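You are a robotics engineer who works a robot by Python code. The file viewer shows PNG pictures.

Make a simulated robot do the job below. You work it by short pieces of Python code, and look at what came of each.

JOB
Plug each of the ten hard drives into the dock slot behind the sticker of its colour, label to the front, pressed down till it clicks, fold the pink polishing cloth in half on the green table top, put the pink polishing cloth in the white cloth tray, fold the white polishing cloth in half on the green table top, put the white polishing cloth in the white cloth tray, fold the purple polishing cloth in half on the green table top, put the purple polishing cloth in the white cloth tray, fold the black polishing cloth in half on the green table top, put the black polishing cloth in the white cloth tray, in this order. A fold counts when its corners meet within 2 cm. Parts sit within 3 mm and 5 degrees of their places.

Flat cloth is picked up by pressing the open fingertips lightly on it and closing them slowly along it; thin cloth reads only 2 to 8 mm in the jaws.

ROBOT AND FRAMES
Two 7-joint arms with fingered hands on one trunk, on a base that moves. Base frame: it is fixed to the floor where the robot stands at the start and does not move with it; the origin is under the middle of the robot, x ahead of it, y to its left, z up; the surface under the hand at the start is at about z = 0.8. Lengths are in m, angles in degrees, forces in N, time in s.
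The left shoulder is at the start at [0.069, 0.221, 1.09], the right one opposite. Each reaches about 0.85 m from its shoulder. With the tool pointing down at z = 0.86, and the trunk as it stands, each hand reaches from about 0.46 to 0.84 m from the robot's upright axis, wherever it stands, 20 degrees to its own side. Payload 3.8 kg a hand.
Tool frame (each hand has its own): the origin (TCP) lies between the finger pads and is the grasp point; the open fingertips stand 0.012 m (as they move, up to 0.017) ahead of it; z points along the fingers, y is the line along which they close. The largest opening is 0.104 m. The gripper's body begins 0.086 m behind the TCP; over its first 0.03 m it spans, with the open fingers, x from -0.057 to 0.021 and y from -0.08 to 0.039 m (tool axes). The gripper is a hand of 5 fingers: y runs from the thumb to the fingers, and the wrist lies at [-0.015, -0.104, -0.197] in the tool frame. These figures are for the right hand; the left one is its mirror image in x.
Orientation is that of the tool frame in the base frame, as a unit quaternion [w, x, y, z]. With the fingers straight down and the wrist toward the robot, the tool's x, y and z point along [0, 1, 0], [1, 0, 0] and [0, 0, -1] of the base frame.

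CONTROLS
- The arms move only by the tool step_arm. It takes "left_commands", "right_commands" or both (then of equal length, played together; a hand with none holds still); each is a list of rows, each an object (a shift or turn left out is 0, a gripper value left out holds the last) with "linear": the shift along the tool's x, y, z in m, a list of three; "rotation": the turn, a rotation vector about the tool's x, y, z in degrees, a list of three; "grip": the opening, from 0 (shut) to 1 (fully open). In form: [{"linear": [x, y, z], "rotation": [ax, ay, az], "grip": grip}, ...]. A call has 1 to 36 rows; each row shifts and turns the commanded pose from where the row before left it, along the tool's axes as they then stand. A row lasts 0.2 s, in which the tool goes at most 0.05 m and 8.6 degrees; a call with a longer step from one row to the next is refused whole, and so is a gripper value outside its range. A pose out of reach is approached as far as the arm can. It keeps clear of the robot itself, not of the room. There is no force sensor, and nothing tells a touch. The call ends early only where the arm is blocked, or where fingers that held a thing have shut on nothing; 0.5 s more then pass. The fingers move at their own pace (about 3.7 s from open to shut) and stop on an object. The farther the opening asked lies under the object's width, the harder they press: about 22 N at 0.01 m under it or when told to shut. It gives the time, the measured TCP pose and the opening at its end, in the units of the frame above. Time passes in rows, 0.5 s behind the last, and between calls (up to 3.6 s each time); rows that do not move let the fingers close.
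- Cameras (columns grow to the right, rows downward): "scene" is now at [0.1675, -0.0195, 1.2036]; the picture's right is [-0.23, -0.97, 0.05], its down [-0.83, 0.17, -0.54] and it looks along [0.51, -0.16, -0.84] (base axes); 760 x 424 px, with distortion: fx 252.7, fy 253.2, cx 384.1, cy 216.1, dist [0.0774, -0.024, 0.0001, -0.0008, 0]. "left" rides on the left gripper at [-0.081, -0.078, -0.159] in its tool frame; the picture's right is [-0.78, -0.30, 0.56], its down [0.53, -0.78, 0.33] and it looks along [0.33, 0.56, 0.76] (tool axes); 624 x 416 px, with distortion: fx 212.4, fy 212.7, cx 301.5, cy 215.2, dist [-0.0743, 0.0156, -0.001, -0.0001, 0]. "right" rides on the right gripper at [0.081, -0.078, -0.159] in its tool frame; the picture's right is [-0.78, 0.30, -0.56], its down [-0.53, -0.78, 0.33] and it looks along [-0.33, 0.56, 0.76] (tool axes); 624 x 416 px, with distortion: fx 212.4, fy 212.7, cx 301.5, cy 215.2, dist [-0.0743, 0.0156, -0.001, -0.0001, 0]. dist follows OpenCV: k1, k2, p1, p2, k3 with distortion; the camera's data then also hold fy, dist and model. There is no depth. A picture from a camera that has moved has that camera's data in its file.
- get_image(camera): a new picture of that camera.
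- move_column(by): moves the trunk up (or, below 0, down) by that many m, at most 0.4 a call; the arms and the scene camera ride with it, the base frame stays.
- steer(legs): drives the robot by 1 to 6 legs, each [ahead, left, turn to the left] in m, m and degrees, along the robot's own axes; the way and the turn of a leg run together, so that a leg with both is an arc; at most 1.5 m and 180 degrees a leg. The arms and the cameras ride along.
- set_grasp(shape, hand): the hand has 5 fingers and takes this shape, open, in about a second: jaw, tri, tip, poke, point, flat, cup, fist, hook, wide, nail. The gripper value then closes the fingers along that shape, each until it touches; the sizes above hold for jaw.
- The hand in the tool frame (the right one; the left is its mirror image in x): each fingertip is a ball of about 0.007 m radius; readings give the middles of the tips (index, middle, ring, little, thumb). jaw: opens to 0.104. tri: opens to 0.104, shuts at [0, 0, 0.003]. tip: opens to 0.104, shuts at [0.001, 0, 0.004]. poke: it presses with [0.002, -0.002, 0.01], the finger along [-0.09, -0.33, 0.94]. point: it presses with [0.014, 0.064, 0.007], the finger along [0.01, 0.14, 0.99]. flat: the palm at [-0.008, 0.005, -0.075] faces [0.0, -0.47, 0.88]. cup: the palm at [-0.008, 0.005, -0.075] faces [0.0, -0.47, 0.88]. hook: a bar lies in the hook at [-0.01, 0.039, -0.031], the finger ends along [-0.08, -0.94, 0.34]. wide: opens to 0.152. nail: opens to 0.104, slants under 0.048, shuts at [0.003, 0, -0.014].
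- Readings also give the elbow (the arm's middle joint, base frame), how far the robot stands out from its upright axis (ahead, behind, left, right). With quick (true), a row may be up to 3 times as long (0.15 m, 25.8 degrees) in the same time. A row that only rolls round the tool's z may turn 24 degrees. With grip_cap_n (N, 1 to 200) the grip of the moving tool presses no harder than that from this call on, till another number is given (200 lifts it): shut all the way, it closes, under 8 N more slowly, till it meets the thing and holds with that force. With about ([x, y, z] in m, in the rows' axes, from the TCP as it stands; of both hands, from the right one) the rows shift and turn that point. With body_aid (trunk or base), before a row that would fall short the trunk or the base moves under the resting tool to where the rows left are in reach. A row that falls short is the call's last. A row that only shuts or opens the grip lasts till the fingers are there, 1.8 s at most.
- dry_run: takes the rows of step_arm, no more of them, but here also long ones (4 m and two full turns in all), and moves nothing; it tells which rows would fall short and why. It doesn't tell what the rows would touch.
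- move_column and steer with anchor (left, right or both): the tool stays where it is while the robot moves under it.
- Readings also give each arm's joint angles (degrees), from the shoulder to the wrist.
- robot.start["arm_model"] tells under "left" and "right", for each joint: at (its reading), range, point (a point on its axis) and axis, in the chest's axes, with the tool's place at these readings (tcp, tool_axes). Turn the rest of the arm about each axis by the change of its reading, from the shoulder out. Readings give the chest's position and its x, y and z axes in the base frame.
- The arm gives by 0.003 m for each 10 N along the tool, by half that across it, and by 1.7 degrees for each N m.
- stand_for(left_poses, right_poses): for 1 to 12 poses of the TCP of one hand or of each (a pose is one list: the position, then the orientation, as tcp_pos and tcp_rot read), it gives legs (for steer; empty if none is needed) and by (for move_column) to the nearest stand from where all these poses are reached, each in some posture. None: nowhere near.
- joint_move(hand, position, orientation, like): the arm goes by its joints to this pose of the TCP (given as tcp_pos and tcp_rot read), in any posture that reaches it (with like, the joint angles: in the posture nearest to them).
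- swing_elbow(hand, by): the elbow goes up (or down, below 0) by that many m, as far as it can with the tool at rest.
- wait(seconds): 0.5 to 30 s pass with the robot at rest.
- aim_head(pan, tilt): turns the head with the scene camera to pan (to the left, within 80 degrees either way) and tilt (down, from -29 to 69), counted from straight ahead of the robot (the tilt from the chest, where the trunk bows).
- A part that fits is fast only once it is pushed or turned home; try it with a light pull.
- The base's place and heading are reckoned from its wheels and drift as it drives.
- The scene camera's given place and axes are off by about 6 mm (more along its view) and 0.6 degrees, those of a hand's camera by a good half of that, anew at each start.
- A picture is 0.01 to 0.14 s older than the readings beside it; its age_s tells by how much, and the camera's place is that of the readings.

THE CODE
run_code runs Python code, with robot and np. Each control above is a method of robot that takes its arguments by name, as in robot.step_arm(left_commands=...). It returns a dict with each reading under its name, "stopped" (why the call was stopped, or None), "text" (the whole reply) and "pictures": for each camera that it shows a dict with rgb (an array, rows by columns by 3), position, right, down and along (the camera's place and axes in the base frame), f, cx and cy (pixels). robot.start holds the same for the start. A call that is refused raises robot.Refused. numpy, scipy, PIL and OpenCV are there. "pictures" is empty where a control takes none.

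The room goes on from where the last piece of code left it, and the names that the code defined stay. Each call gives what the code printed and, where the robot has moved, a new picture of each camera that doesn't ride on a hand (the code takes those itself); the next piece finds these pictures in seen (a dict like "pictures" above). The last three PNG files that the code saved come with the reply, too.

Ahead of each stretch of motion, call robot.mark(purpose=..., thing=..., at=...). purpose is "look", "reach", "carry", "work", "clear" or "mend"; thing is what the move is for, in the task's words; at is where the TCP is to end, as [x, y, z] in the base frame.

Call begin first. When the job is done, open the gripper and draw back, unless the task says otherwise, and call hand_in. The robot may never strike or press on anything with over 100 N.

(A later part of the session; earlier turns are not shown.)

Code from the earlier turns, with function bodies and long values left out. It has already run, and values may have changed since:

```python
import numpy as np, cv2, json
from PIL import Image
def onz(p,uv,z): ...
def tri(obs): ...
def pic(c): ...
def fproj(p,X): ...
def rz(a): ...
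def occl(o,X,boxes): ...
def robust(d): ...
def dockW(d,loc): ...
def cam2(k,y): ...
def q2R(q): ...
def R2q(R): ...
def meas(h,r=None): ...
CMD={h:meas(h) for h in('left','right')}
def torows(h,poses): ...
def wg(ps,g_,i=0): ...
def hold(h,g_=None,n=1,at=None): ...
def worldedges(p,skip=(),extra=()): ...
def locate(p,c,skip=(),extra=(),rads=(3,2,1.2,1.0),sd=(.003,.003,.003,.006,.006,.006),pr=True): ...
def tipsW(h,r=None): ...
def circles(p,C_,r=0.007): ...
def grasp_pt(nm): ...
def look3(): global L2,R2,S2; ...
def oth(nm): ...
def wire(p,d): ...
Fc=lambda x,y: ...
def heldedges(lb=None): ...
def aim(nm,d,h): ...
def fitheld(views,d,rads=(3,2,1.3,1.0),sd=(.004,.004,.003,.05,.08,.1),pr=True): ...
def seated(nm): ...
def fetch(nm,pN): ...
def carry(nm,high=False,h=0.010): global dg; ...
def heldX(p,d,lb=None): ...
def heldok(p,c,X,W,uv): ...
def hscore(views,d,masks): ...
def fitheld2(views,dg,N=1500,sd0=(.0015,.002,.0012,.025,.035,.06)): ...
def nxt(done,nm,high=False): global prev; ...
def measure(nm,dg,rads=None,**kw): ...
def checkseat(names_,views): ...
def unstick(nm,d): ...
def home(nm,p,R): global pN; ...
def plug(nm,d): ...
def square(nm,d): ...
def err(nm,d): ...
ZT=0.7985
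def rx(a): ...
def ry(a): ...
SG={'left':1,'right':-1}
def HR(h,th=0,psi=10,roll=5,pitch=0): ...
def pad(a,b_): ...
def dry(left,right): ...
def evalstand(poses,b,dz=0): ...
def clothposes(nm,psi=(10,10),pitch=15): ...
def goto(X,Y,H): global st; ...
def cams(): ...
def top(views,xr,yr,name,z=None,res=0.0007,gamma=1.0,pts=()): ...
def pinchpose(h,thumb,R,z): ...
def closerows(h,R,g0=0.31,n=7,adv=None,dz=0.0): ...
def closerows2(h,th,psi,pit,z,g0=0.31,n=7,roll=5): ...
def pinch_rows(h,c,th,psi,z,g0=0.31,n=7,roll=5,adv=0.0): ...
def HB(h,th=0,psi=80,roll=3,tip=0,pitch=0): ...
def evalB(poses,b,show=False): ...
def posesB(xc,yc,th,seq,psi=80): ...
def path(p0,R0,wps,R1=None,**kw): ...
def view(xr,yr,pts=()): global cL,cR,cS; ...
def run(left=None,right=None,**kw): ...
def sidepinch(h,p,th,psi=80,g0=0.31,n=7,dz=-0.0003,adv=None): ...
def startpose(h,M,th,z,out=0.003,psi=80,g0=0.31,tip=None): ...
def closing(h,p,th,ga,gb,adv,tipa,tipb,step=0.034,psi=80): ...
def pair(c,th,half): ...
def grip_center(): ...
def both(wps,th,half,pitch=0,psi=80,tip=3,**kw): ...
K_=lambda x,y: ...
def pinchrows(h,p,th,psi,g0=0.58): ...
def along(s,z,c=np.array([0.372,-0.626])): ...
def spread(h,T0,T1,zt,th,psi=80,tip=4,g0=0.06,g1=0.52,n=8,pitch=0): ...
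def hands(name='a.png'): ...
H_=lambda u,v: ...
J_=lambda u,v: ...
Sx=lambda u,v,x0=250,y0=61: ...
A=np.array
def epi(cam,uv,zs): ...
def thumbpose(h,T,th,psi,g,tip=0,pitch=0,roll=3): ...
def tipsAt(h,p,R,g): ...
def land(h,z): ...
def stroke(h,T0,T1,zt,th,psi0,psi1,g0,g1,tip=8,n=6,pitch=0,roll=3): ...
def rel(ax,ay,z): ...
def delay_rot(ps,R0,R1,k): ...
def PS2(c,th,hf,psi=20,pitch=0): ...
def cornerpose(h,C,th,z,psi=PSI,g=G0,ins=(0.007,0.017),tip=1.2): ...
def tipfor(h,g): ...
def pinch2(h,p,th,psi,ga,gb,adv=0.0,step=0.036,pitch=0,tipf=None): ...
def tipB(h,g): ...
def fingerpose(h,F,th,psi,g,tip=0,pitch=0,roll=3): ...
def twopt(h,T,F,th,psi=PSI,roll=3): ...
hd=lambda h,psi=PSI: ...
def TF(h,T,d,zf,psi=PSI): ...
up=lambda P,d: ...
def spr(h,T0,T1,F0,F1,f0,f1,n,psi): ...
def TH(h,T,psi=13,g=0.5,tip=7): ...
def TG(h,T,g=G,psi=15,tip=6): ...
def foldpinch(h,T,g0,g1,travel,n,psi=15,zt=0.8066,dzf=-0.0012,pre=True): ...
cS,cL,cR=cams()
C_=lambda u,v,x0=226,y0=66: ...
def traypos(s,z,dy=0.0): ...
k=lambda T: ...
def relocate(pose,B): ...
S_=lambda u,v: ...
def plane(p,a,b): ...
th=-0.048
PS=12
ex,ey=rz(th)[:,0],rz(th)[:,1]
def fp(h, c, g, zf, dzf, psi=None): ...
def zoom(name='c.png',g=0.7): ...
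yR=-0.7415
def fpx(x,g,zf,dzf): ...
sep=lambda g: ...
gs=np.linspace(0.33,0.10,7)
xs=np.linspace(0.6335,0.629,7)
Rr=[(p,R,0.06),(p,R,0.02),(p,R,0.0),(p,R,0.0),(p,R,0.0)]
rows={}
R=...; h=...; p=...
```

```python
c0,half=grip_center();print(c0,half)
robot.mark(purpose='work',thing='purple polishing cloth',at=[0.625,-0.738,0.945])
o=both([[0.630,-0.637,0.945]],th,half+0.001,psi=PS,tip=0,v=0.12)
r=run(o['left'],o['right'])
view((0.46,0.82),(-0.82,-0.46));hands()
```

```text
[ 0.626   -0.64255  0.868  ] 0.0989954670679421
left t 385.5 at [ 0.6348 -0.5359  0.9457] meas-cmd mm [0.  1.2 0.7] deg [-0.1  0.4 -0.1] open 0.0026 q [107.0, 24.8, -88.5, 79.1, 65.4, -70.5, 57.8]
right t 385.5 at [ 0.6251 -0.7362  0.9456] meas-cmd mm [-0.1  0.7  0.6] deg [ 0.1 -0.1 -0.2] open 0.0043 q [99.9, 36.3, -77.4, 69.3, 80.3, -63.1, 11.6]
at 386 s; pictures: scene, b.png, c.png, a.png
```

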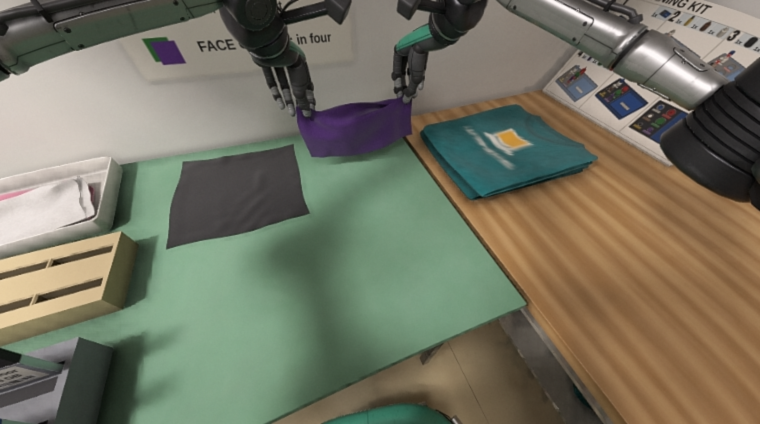

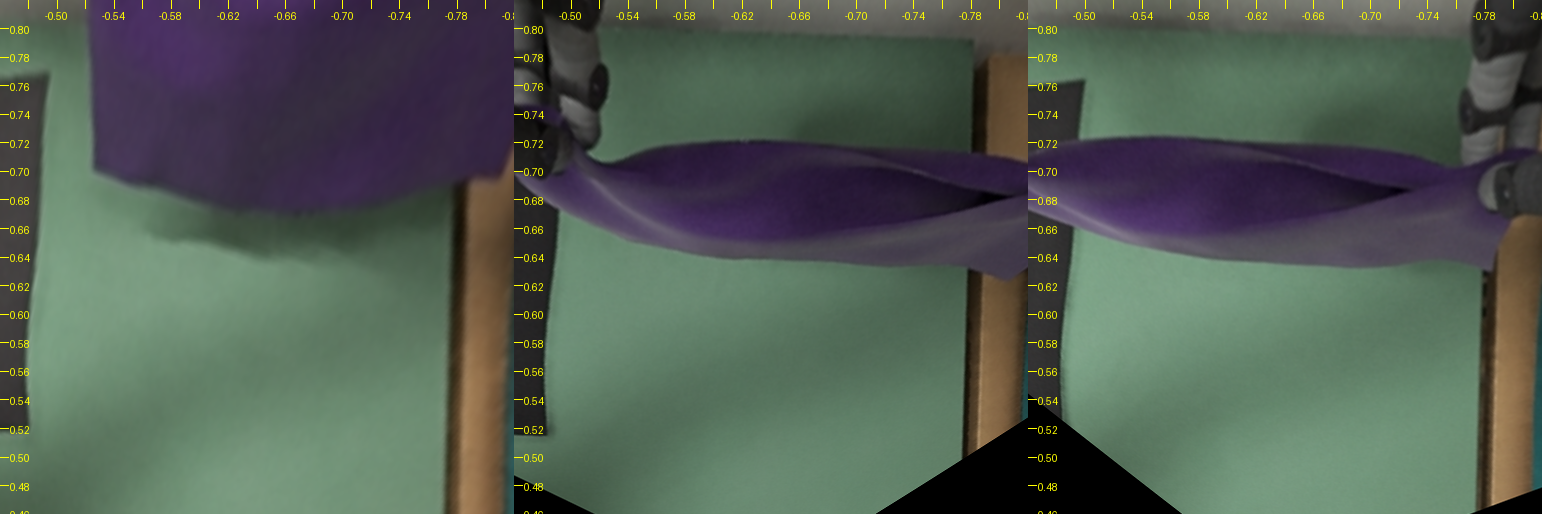

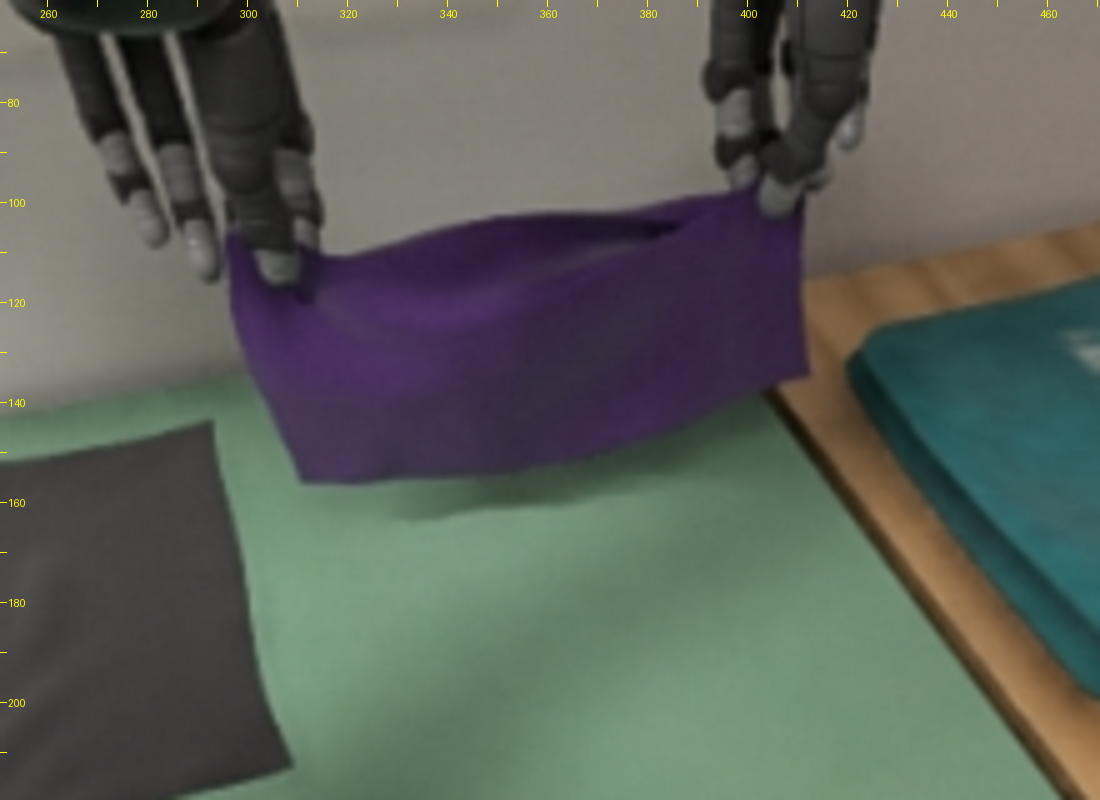

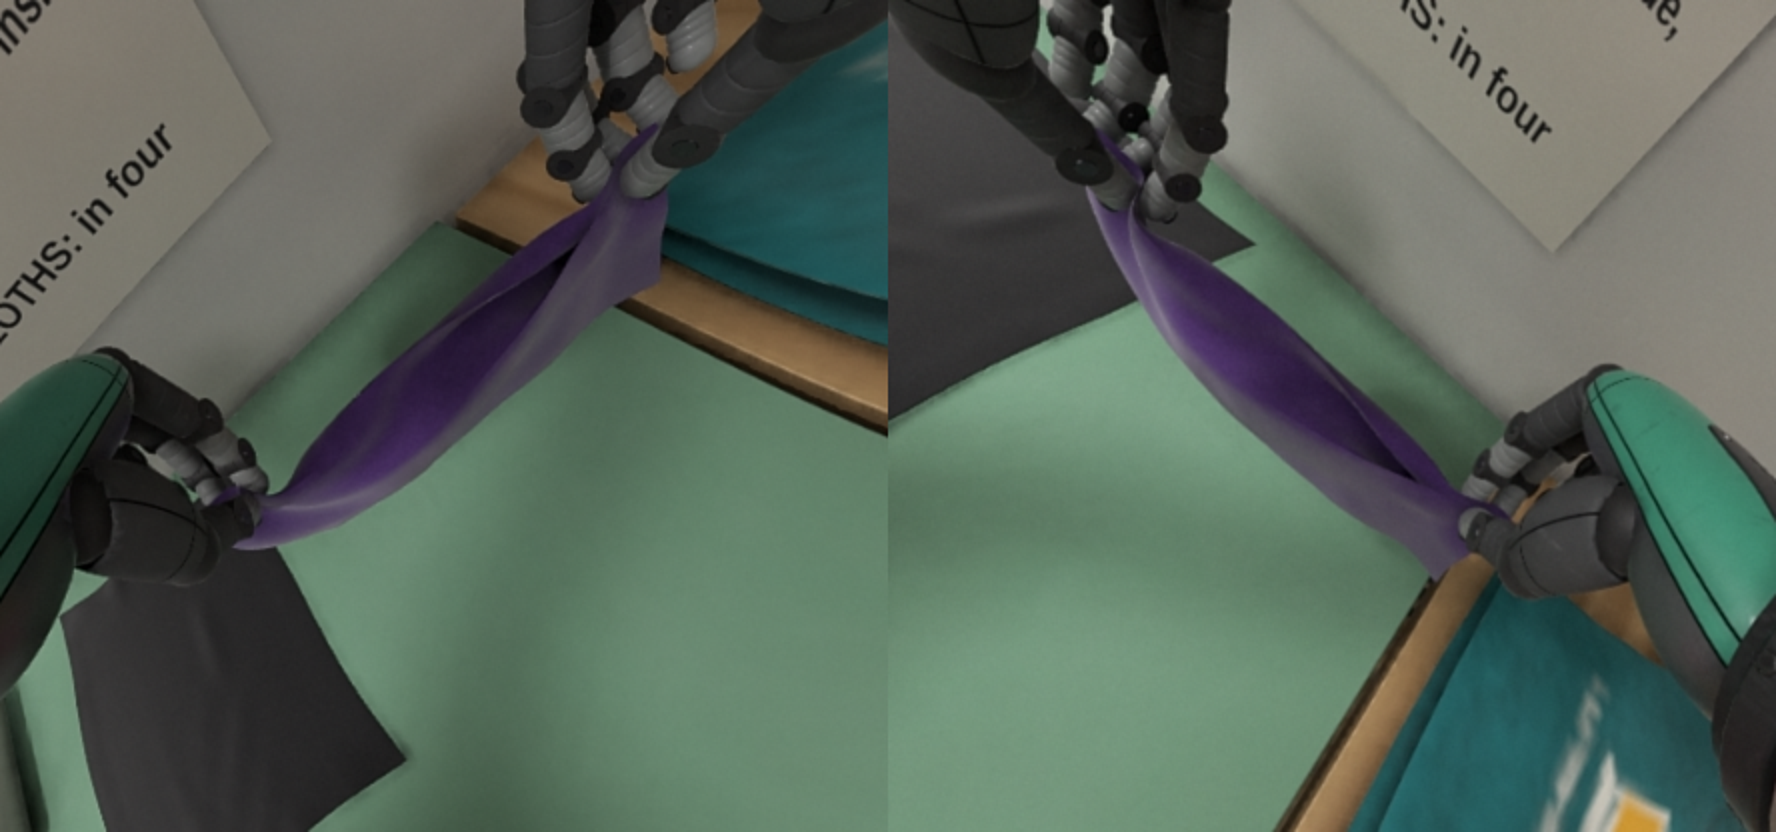

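```python
c0,half=grip_center()
W=lambda d,z:list((c0+ex*d)[:2])+[z]
o=both([W(-0.010,0.915),W(-0.042,0.885),W(-0.080,0.852),W(-0.115,0.826),W(-0.132,0.8175)],th,half,psi=PS,tip=0,v=0.10)
print(len(o['left']))
robot.mark(purpose='work',thing='purple polishing cloth',at=[float(v) for v in o['right'][-1][0]])
if dry(o['left'],o['right']):
    r=run(o['left'],o['right'])
    view((0.42,0.72),(-0.82,-0.46));hands()
```

```text
11
every row is in reach
left t 388.8 at [ 0.5021 -0.5302  0.8184] meas-cmd mm [-0.8  0.6  0.9] deg [-0.2  0.2 -0. ] open 0.0026 q [97.5, 32.4, -97.6, 109.4, 46.3, -72.6, 85.5]
right t 388.8 at [ 0.4937 -0.7295  0.8183] meas-cmd mm [0.3 1.  0.8] deg [ 0.  -0.2 -0.2] open 0.0043 q [86.0, 60.5, -83.3, 106.6, 65.0, -50.6, 30.8]
at 389 s; pictures: scene, b.png, c.png, a.png
```

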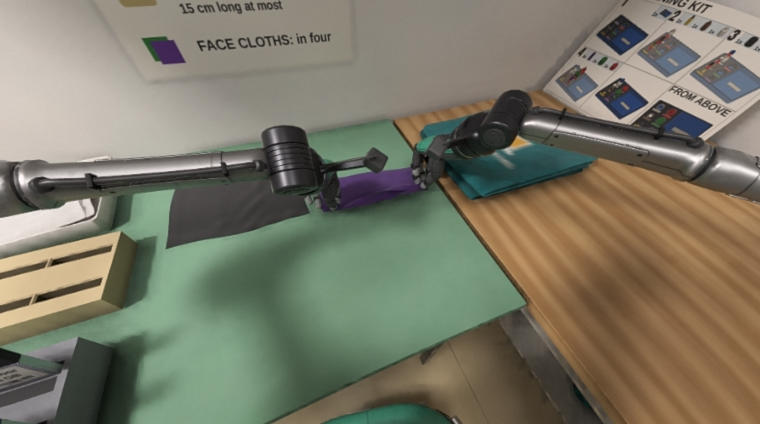

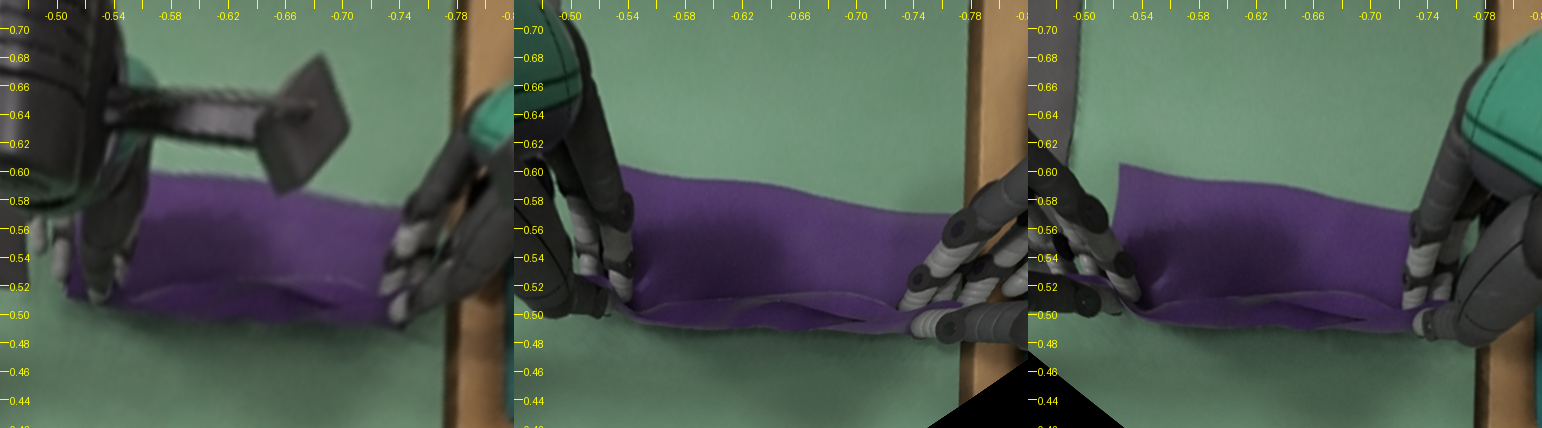

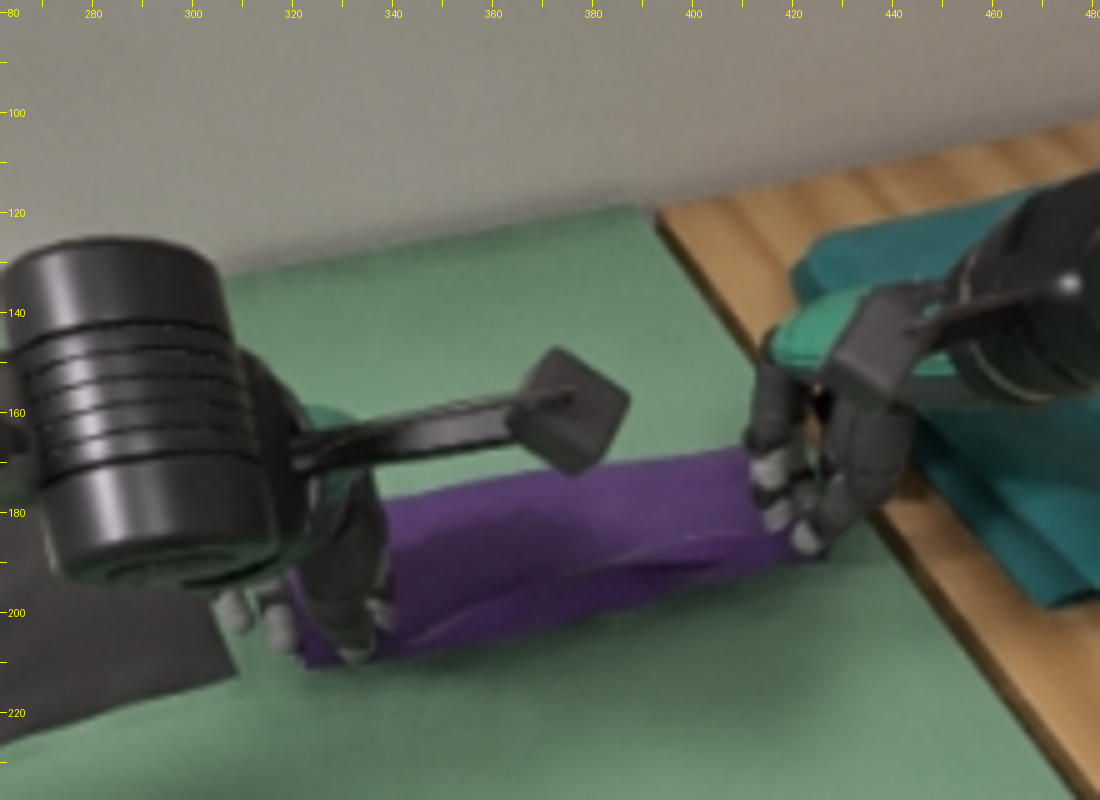

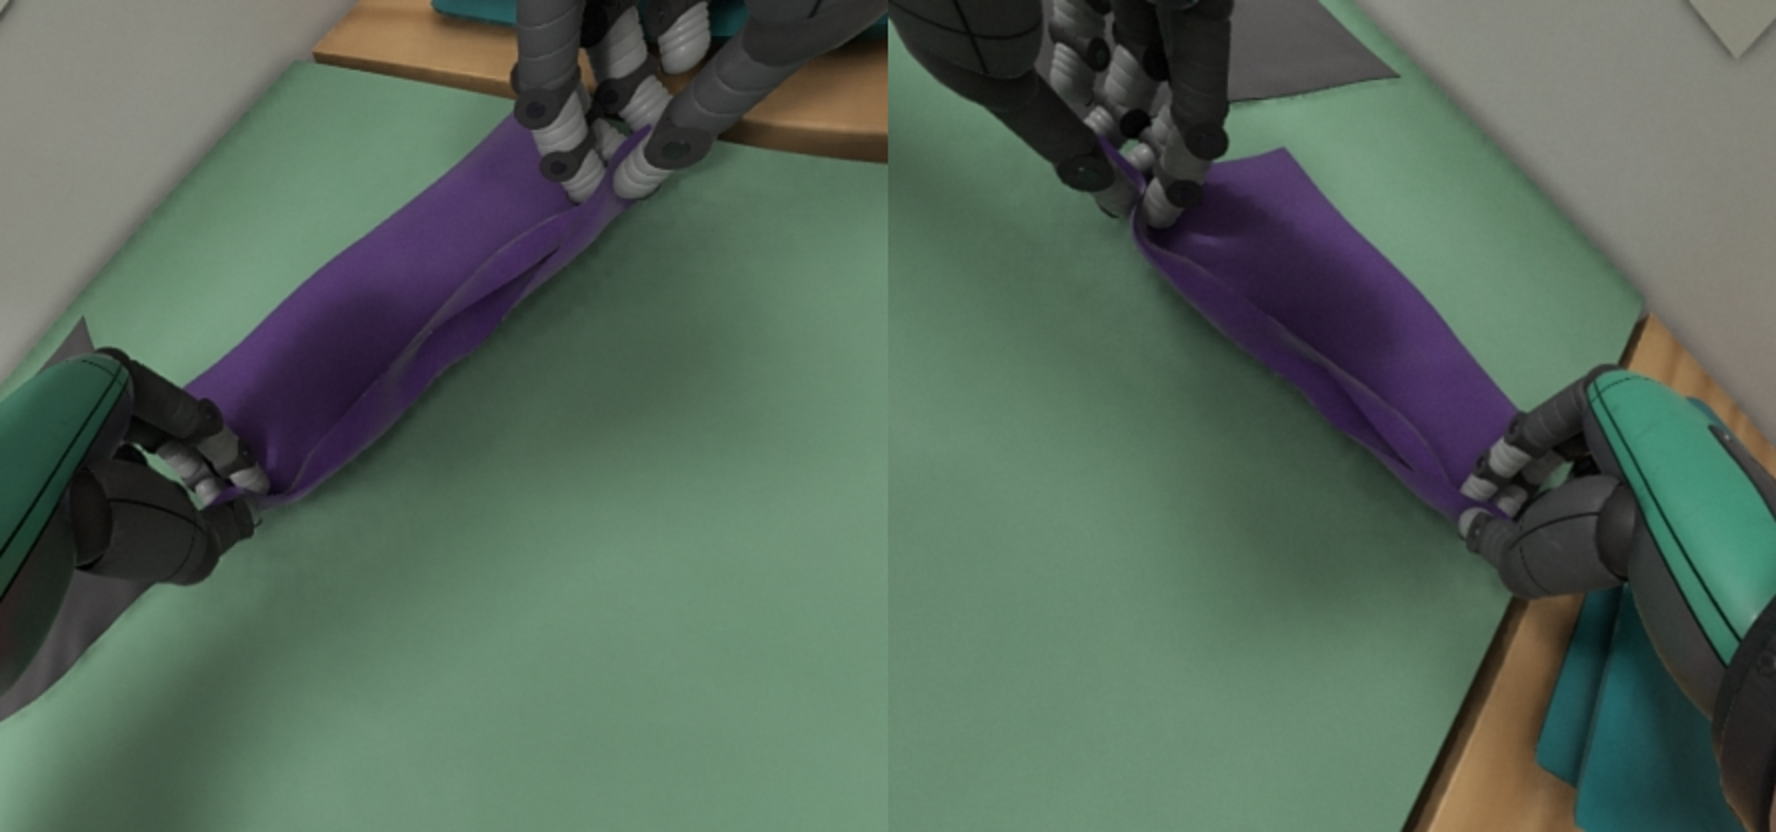

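```python
c0,half=grip_center()
seq=[(-0.002,0.8145,0.05),(-0.005,0.8145,0.11),(-0.008,0.816,0.17),(-0.011,0.820,0.23),(-0.012,0.830,0.28),(-0.008,0.846,0.33),(0.004,0.860,0.38)]
o={h:[] for h in SG}
for s,z,g in seq:
    P=pair(W(s,z),th,half)
    for h in SG:o[h].append((P[h],HB(h,th,PS,tip=0),g))
robot.mark(purpose='clear',thing='purple polishing cloth',at=[float(v) for v in o['right'][-1][0]])
r=run(o['left'],o['right'])
view((0.42,0.66),(-0.80,-0.48));hands()
top([cL,cR],(0.44,0.64),(-0.80,-0.48),'b.png',res=0.00035,gamma=0.6)
```

```text
left t 390.7 at [ 0.5072 -0.5298  0.8613] meas-cmd mm [0.3 1.2 1.3] deg [-0.1  0.4 -0.1] open 0.0378 q [101.7, 33.0, -94.6, 109.8, 52.2, -75.1, 82.5]
right t 390.7 at [ 0.497  -0.7293  0.8613] meas-cmd mm [-0.3  1.4  1.3] deg [ 0.1 -0.1 -0.1] open 0.039 q [91.1, 60.6, -82.1, 107.1, 70.0, -55.3, 29.3]
at 391 s; pictures: scene, c.png, a.png, b.png
```

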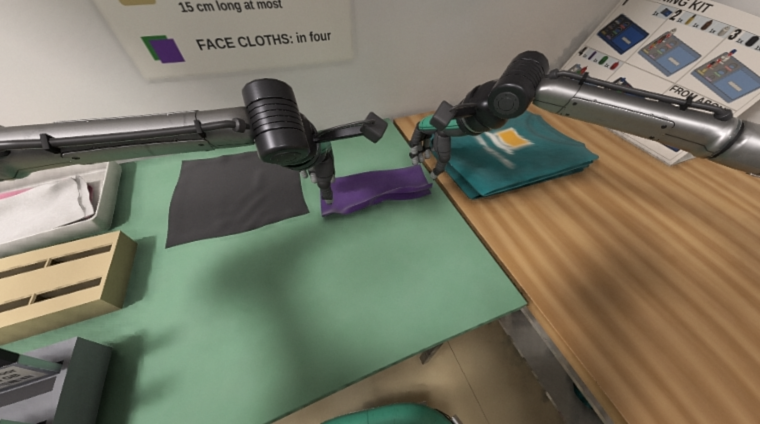

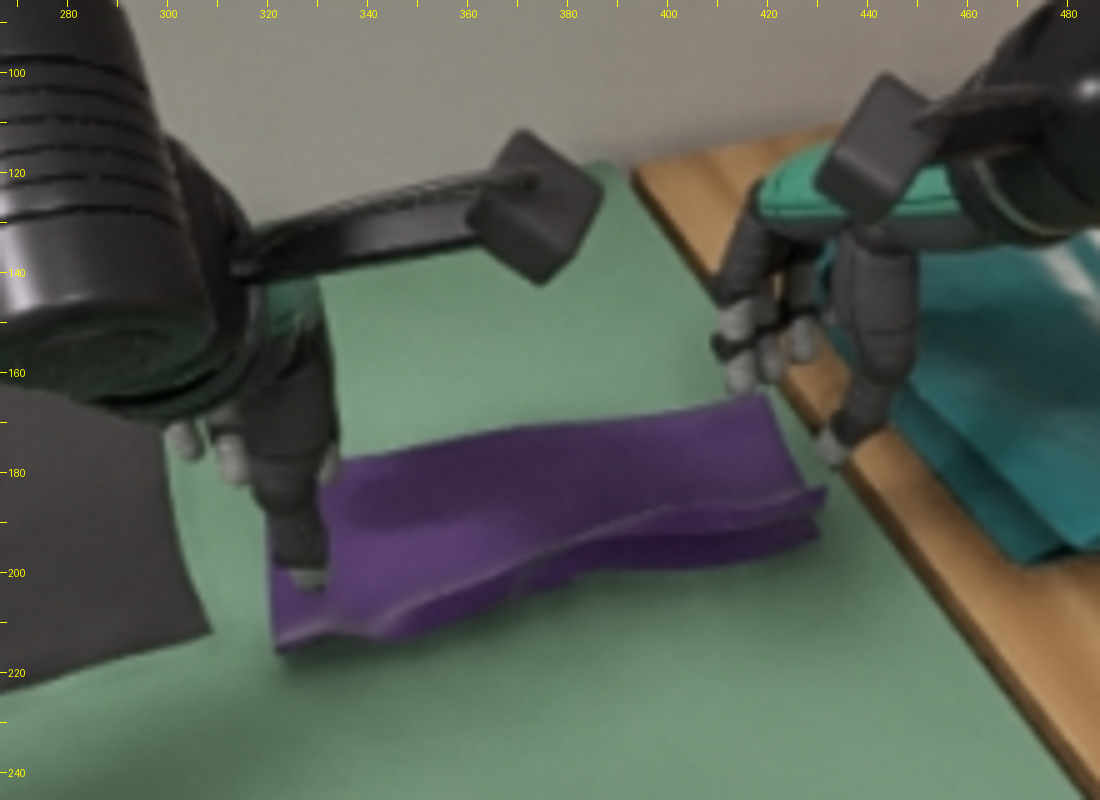

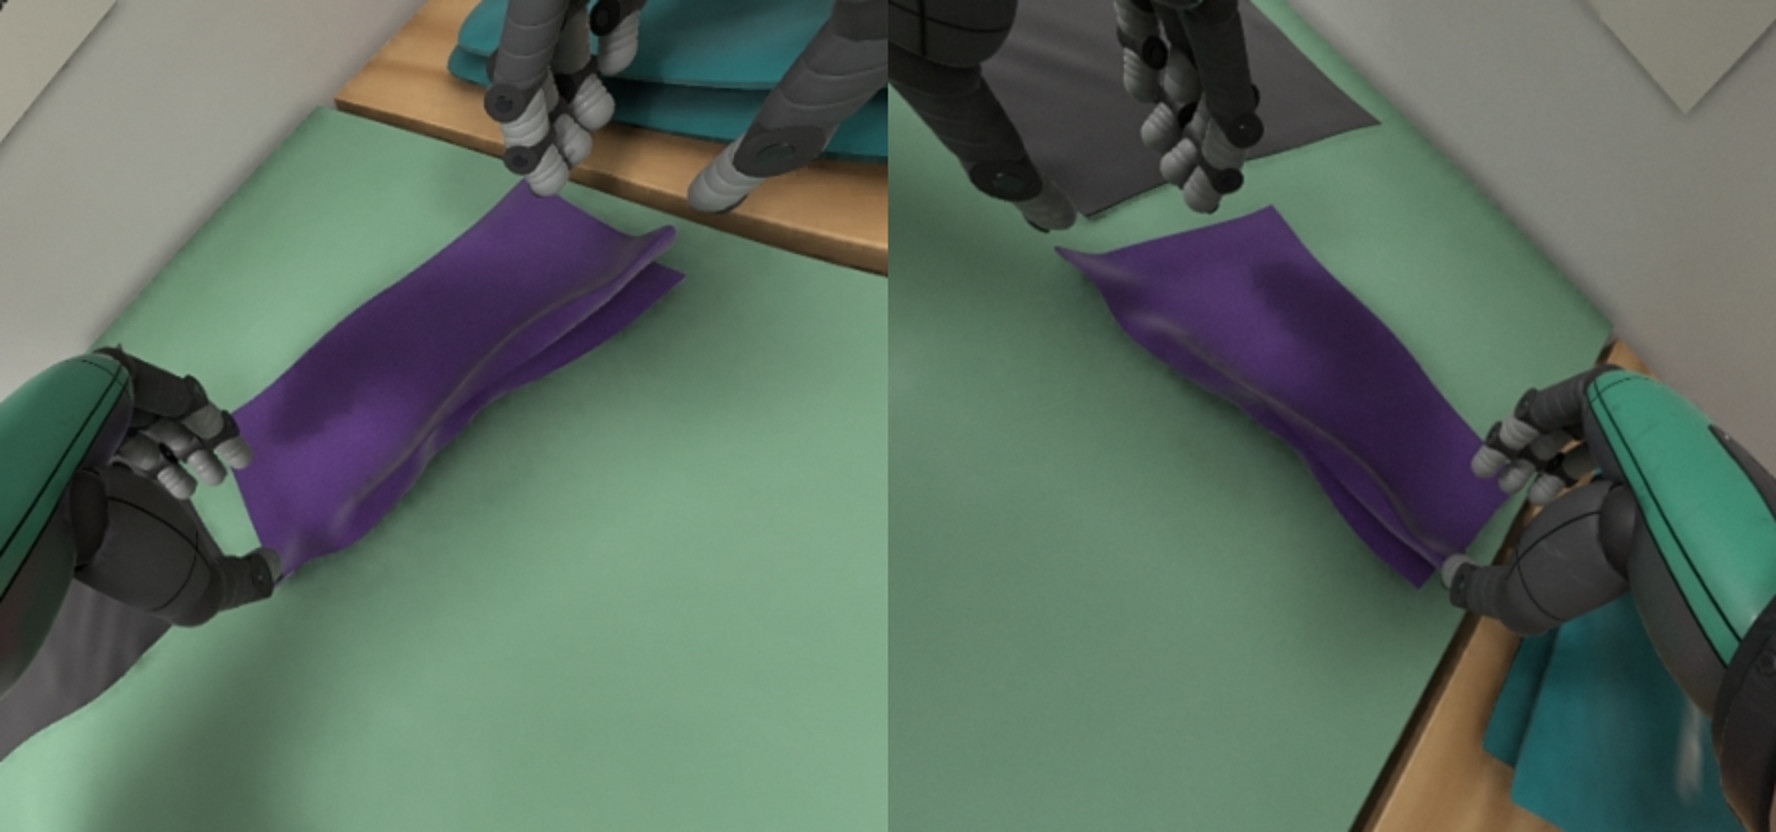

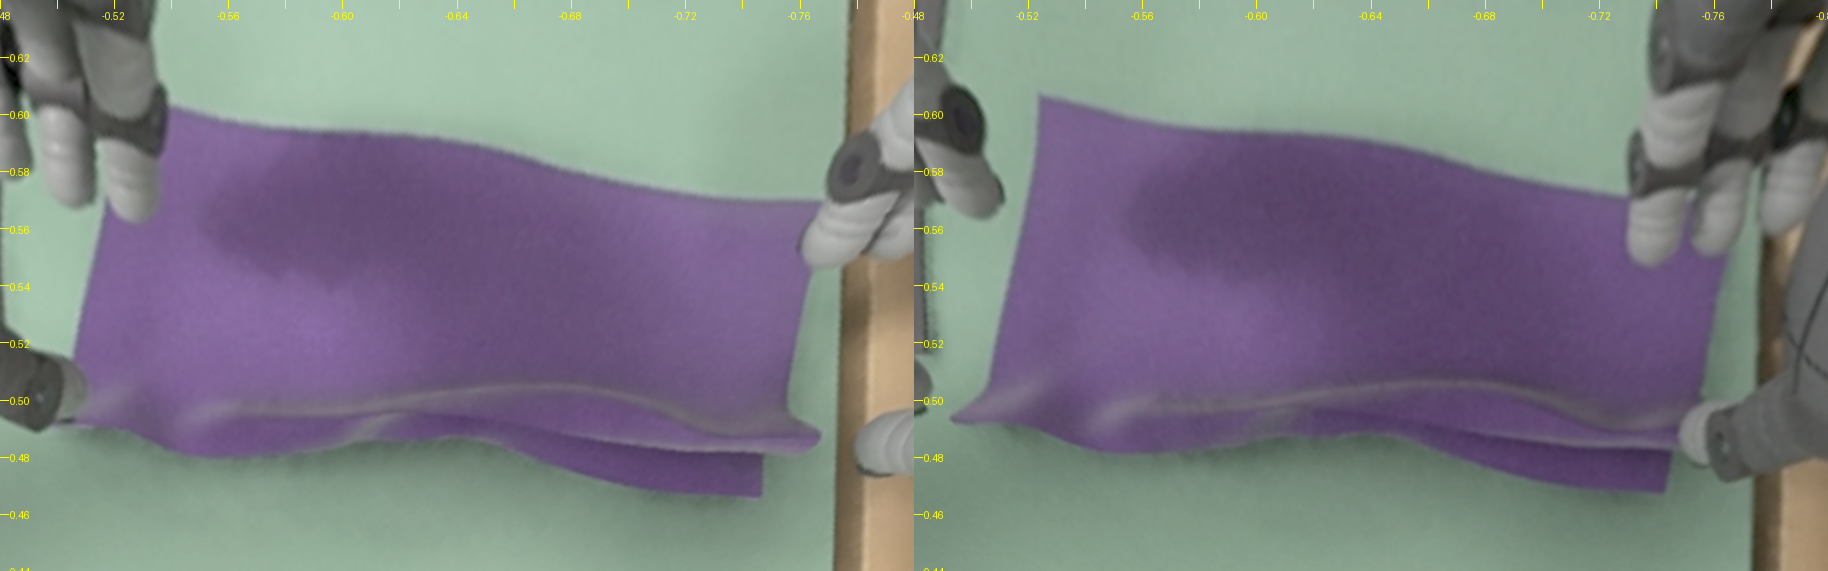

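```python
def enh(p,box,sc,name,lo=None,hi=None):
    x0,y0,x1,y1=box;a=p['rgb'][y0:y1,x0:x1].astype(float)
    g=a.mean(2);m=(a[...,2]>a[...,1]*1.1)
    lo=np.percentile(g[m],1) if lo is None else lo;hi=np.percentile(g[m],99.5)+4 if hi is None else hi
    im=Image.fromarray((np.clip((g-lo)/(hi-lo),0,1)*255).astype(np.uint8)).resize(((x1-x0)*sc,(y1-y0)*sc),Image.BICUBIC).convert('RGB');im.save(name)
def avg(cam,n=8):
    ps=[pic(cam) for _ in range(n)];p=dict(ps[0]);p['rgb']=np.mean([q['rgb'].astype(float) for q in ps],0);return p
Lm,Rm=avg('left',6),avg('right',6)
enh(Lm,(290,80,530,300),6,'a.png');enh(Rm,(75,90,320,300),6,'b.png')
```

```text
at 391 s; pictures: a.png, b.png
```

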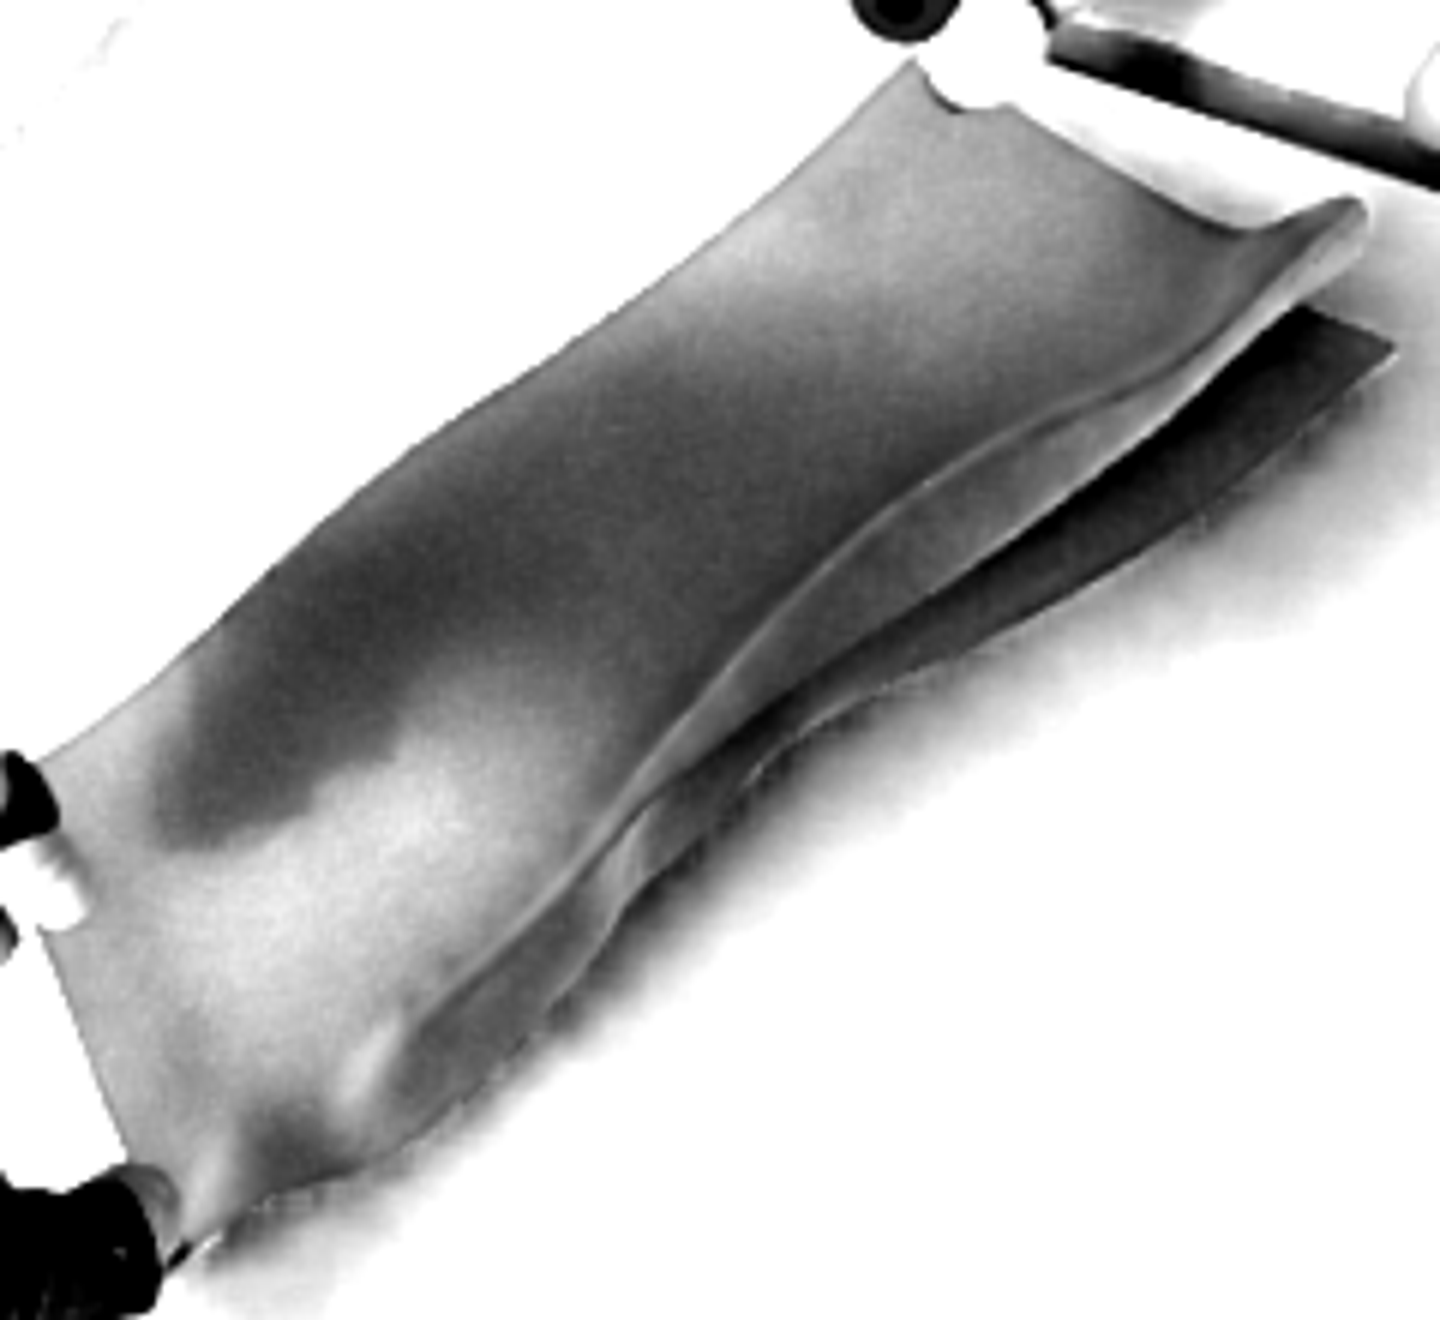

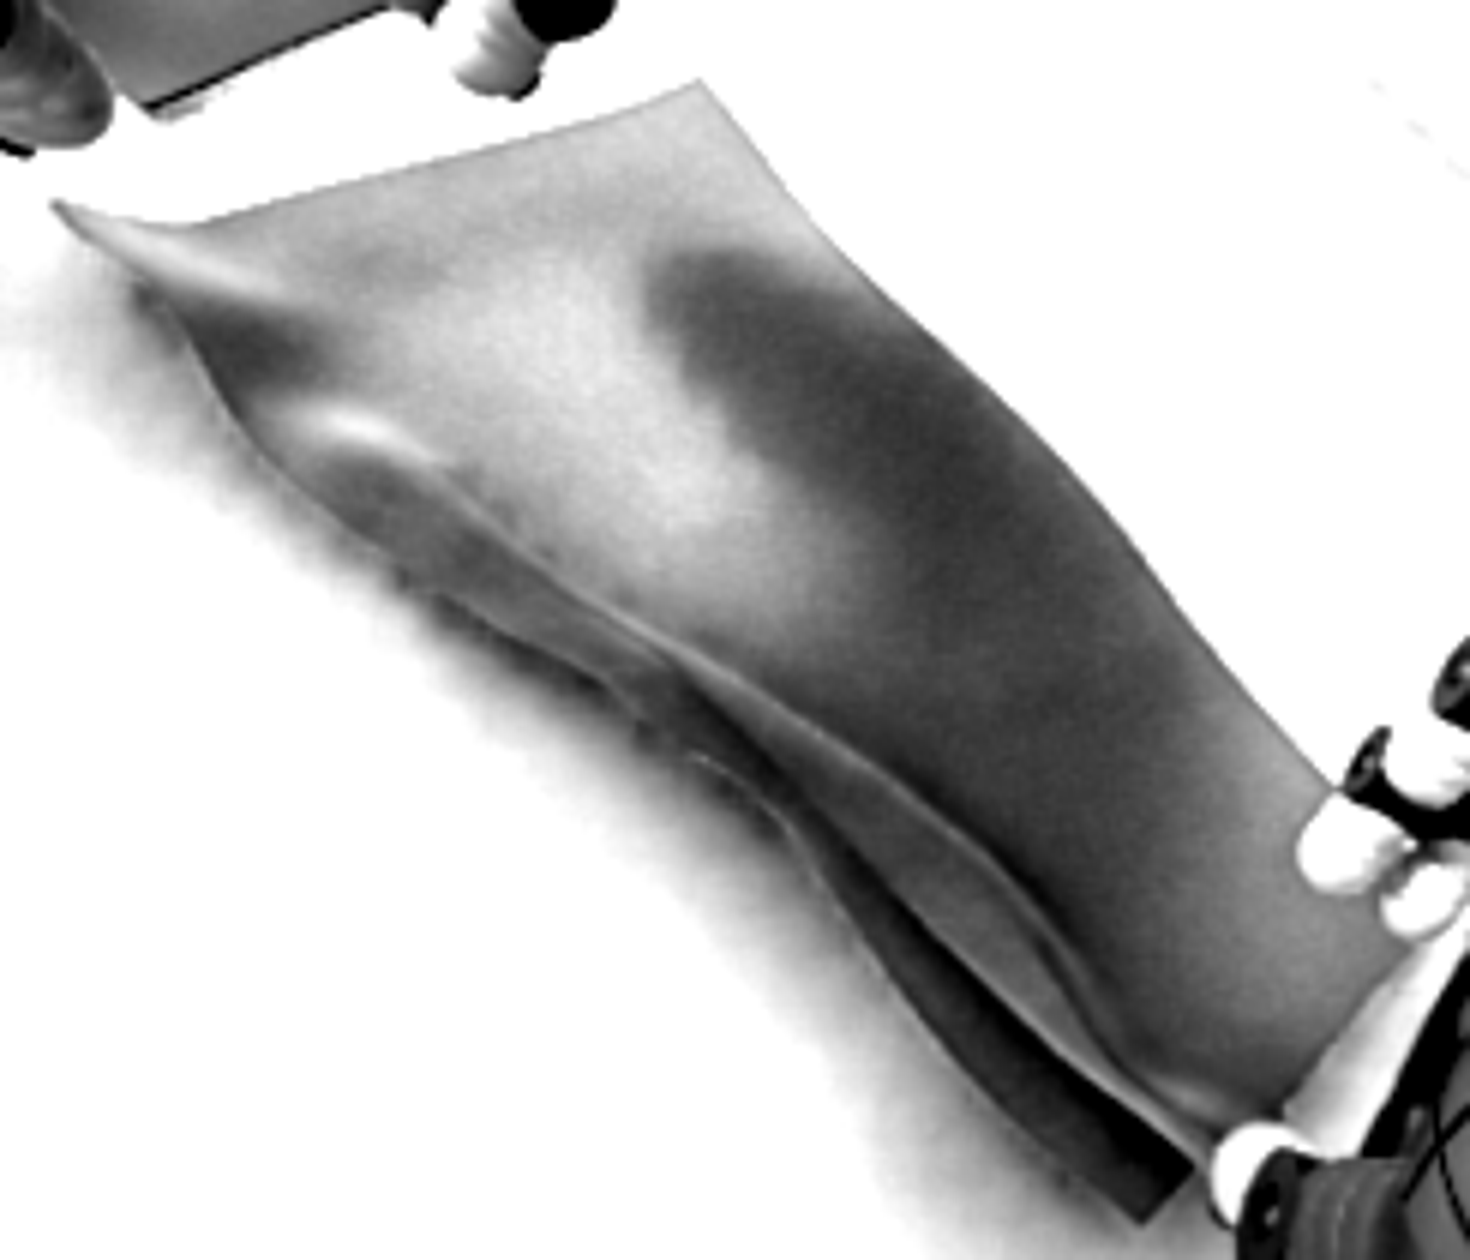

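```python
c=fproj(cS,np.array([[0.54,-0.64,ZT+0.03]]))[0].astype(int);x0,y0=c[0]-110,c[1]-90
S_=lambda u,v:np.array([u/5+x0-0.5,v/5+y0-0.5])
print('right upper end',tri([(cL,H_(674,230)),(cS,S_(826,490))]))
print('right lower end',tri([(cL,H_(685,276)),(cR,J_(1420,589)),(cS,S_(822,538))]))
print('left end',tri([(cR,J_(1056,247)),(cS,S_(276,653))]))
print('far right',tri([(cL,H_(524,181)),(cS,S_(764,393))]),'far left',onz(cR,J_(1273,206),0.80))
EL=lambda u,v:A([290+u/6-0.5,80+v/6-0.5]);ER=lambda u,v:A([75+u/6-0.5,90+v/6-0.5])
print('junction',tri([(cL,EL(640,800)),(cR,ER(680,660))]))
print('bump',tri([(cL,EL(365,1070)),(cR,ER(350,425))]))
# crest of upper ridge: for points on the L curve find the R-curve match
Lc=[EL(*q) for q in [(700,700),(800,585),(900,505),(1000,440),(1100,395),(1200,345),(1290,260)]]
Rcv=A([ER(*q) for q in [(680,650),(780,712),(880,780),(980,855),(1040,920),(1100,1030),(1150,1075),(1210,1110)]])
tt=np.linspace(0,len(Rcv)-1,300);Rd=np.c_[np.interp(tt,range(len(Rcv)),Rcv[:,0]),np.interp(tt,range(len(Rcv)),Rcv[:,1])]
for a in Lc:
    best=min(((np.abs(np.concatenate(tri([(cL,a),(cR,b)])[1])).sum(),i) for i,b in enumerate(Rd)));print(tri([(cL,a),(cR,Rd[best[1]])])[0].round(4),round(best[0],1))
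```

```text
right upper end (array([ 0.47456928, -0.74020189,  0.82975379]), [array([-0.2,  0.3]), array([ 0.1, -0.1])])
right lower end (array([ 0.46454762, -0.73843095,  0.81015708]), [array([-1.3, -1. ]), array([-1.6, -0.7]), array([0.9, 0.1])])
left end (array([ 0.48983899, -0.50094394,  0.80984239]), [array([ 0.1, -0.4]), array([0.1, 0.2])])
far right (array([ 0.56041573, -0.75789429,  0.81038395]), [array([ 0.2, -0.8]), array([-0.2,  0.3])]) far left [ 0.606246   -0.52559639  0.8       ]
junction (array([ 0.49389813, -0.61814174,  0.81053065]), [array([-0.6, -0.6]), array([-0.6,  0.6])])
bump (array([ 0.49252895, -0.55333442,  0.80655407]), [array([0. , 0.1]), array([ 0.1, -0. ])])
[ 0.4966 -0.6358  0.8151] 0.0
[ 0.5172 -0.6764  0.7726] 0.0
[ 0.4752 -0.6548  0.8675] 0.0
[ 0.456  -0.6446  0.9085] 0.0
[ 0.4883 -0.7118  0.8124] 0.0
[ 0.4838 -0.7243  0.8151] 4.8
[ 0.4717 -0.7159  0.8488] 4.4
at 391 s; pictures: none, as the robot has not moved
```

```python
st=robot.wait(seconds=1.0)
FX={'left':0.523,'right':0.5165};FY={'left':-0.5345,'right':-0.7255};ZTH={'left':0.8062,'right':0.8055}
def tp(h,g,zt,dz):
    # finger tips stay at FX; thumb tip centre at height zt, fingers dz higher
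    s=sep(g);tip=np.degrees((dz+0.001)/s);R=HB(h,th,PS,tip=tip)
    F=A([FX[h],FY[h],0]);p=F-R@A([0,g*0.052+0.0075,0.004]);p[2]=0
    p[2]=zt-(R@A([0,-(g*0.052+0.008),0.003]))[2];return (p,R,g)
rows={}
for h in SG:
    P=tp(h,0.46,0.825,0.003)
    rows[h]=wg(path(*CMD[h],[P[0]],P[1],n=3),0.46)+[tp(h,0.46,0.812,0.003),tp(h,0.46,ZTH[h]-0.0004,0.0028)]
    print(tipsAt(h,*rows[h][-1]).round(4))
robot.mark(purpose='reach',thing='purple polishing cloth',at=[float(v) for v in rows['right'][-1][0]])
r=run(rows['left'],rows['right'])
for h in SG:print(h,tipsW(h).round(4).tolist())
view((0.42,0.66),(-0.80,-0.48));zoom()
```

```text
[[ 0.5215 -0.5403  0.8089]
 [ 0.5258 -0.5239  0.808 ]
 [ 0.5301 -0.5073  0.8101]
 [ 0.5353 -0.4925  0.8224]
 [ 0.4618 -0.5183  0.8058]]
[[ 0.5155 -0.7196  0.8082]
 [ 0.5183 -0.7363  0.8073]
 [ 0.5209 -0.7533  0.8094]
 [ 0.5247 -0.7685  0.8217]
 [ 0.454  -0.7357  0.8051]]
left t 393.0 at [ 0.4927 -0.5255  0.8125] meas-cmd mm [0.2 0.8 1.8] deg [-0.3 -0.2 -0. ] open 0.0464 q [97.4, 33.9, -100.0, 114.0, 39.8, -73.2, 90.6]
right t 393.0 at [ 0.4857 -0.7297  0.8111] meas-cmd mm [0.4 1.1 1.1] deg [-0.2 -0.2 -0.2] open 0.0472 q [84.4, 63.6, -84.1, 110.3, 60.1, -46.3, 34.1]
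left [[0.5205, -0.5396, 0.811], [0.5262, -0.5227, 0.8095], [0.5295, -0.5065, 0.8131], [0.5345, -0.4928, 0.8237], [0.4621, -0.5184, 0.8075]]
right [[0.516, -0.7185, 0.8091], [0.5183, -0.7355, 0.8085], [0.5206, -0.7516, 0.8118], [0.5242, -0.7683, 0.8231], [0.4541, -0.7344, 0.8066]]
at 393 s; pictures: scene, a.png, b.png, c.png
```

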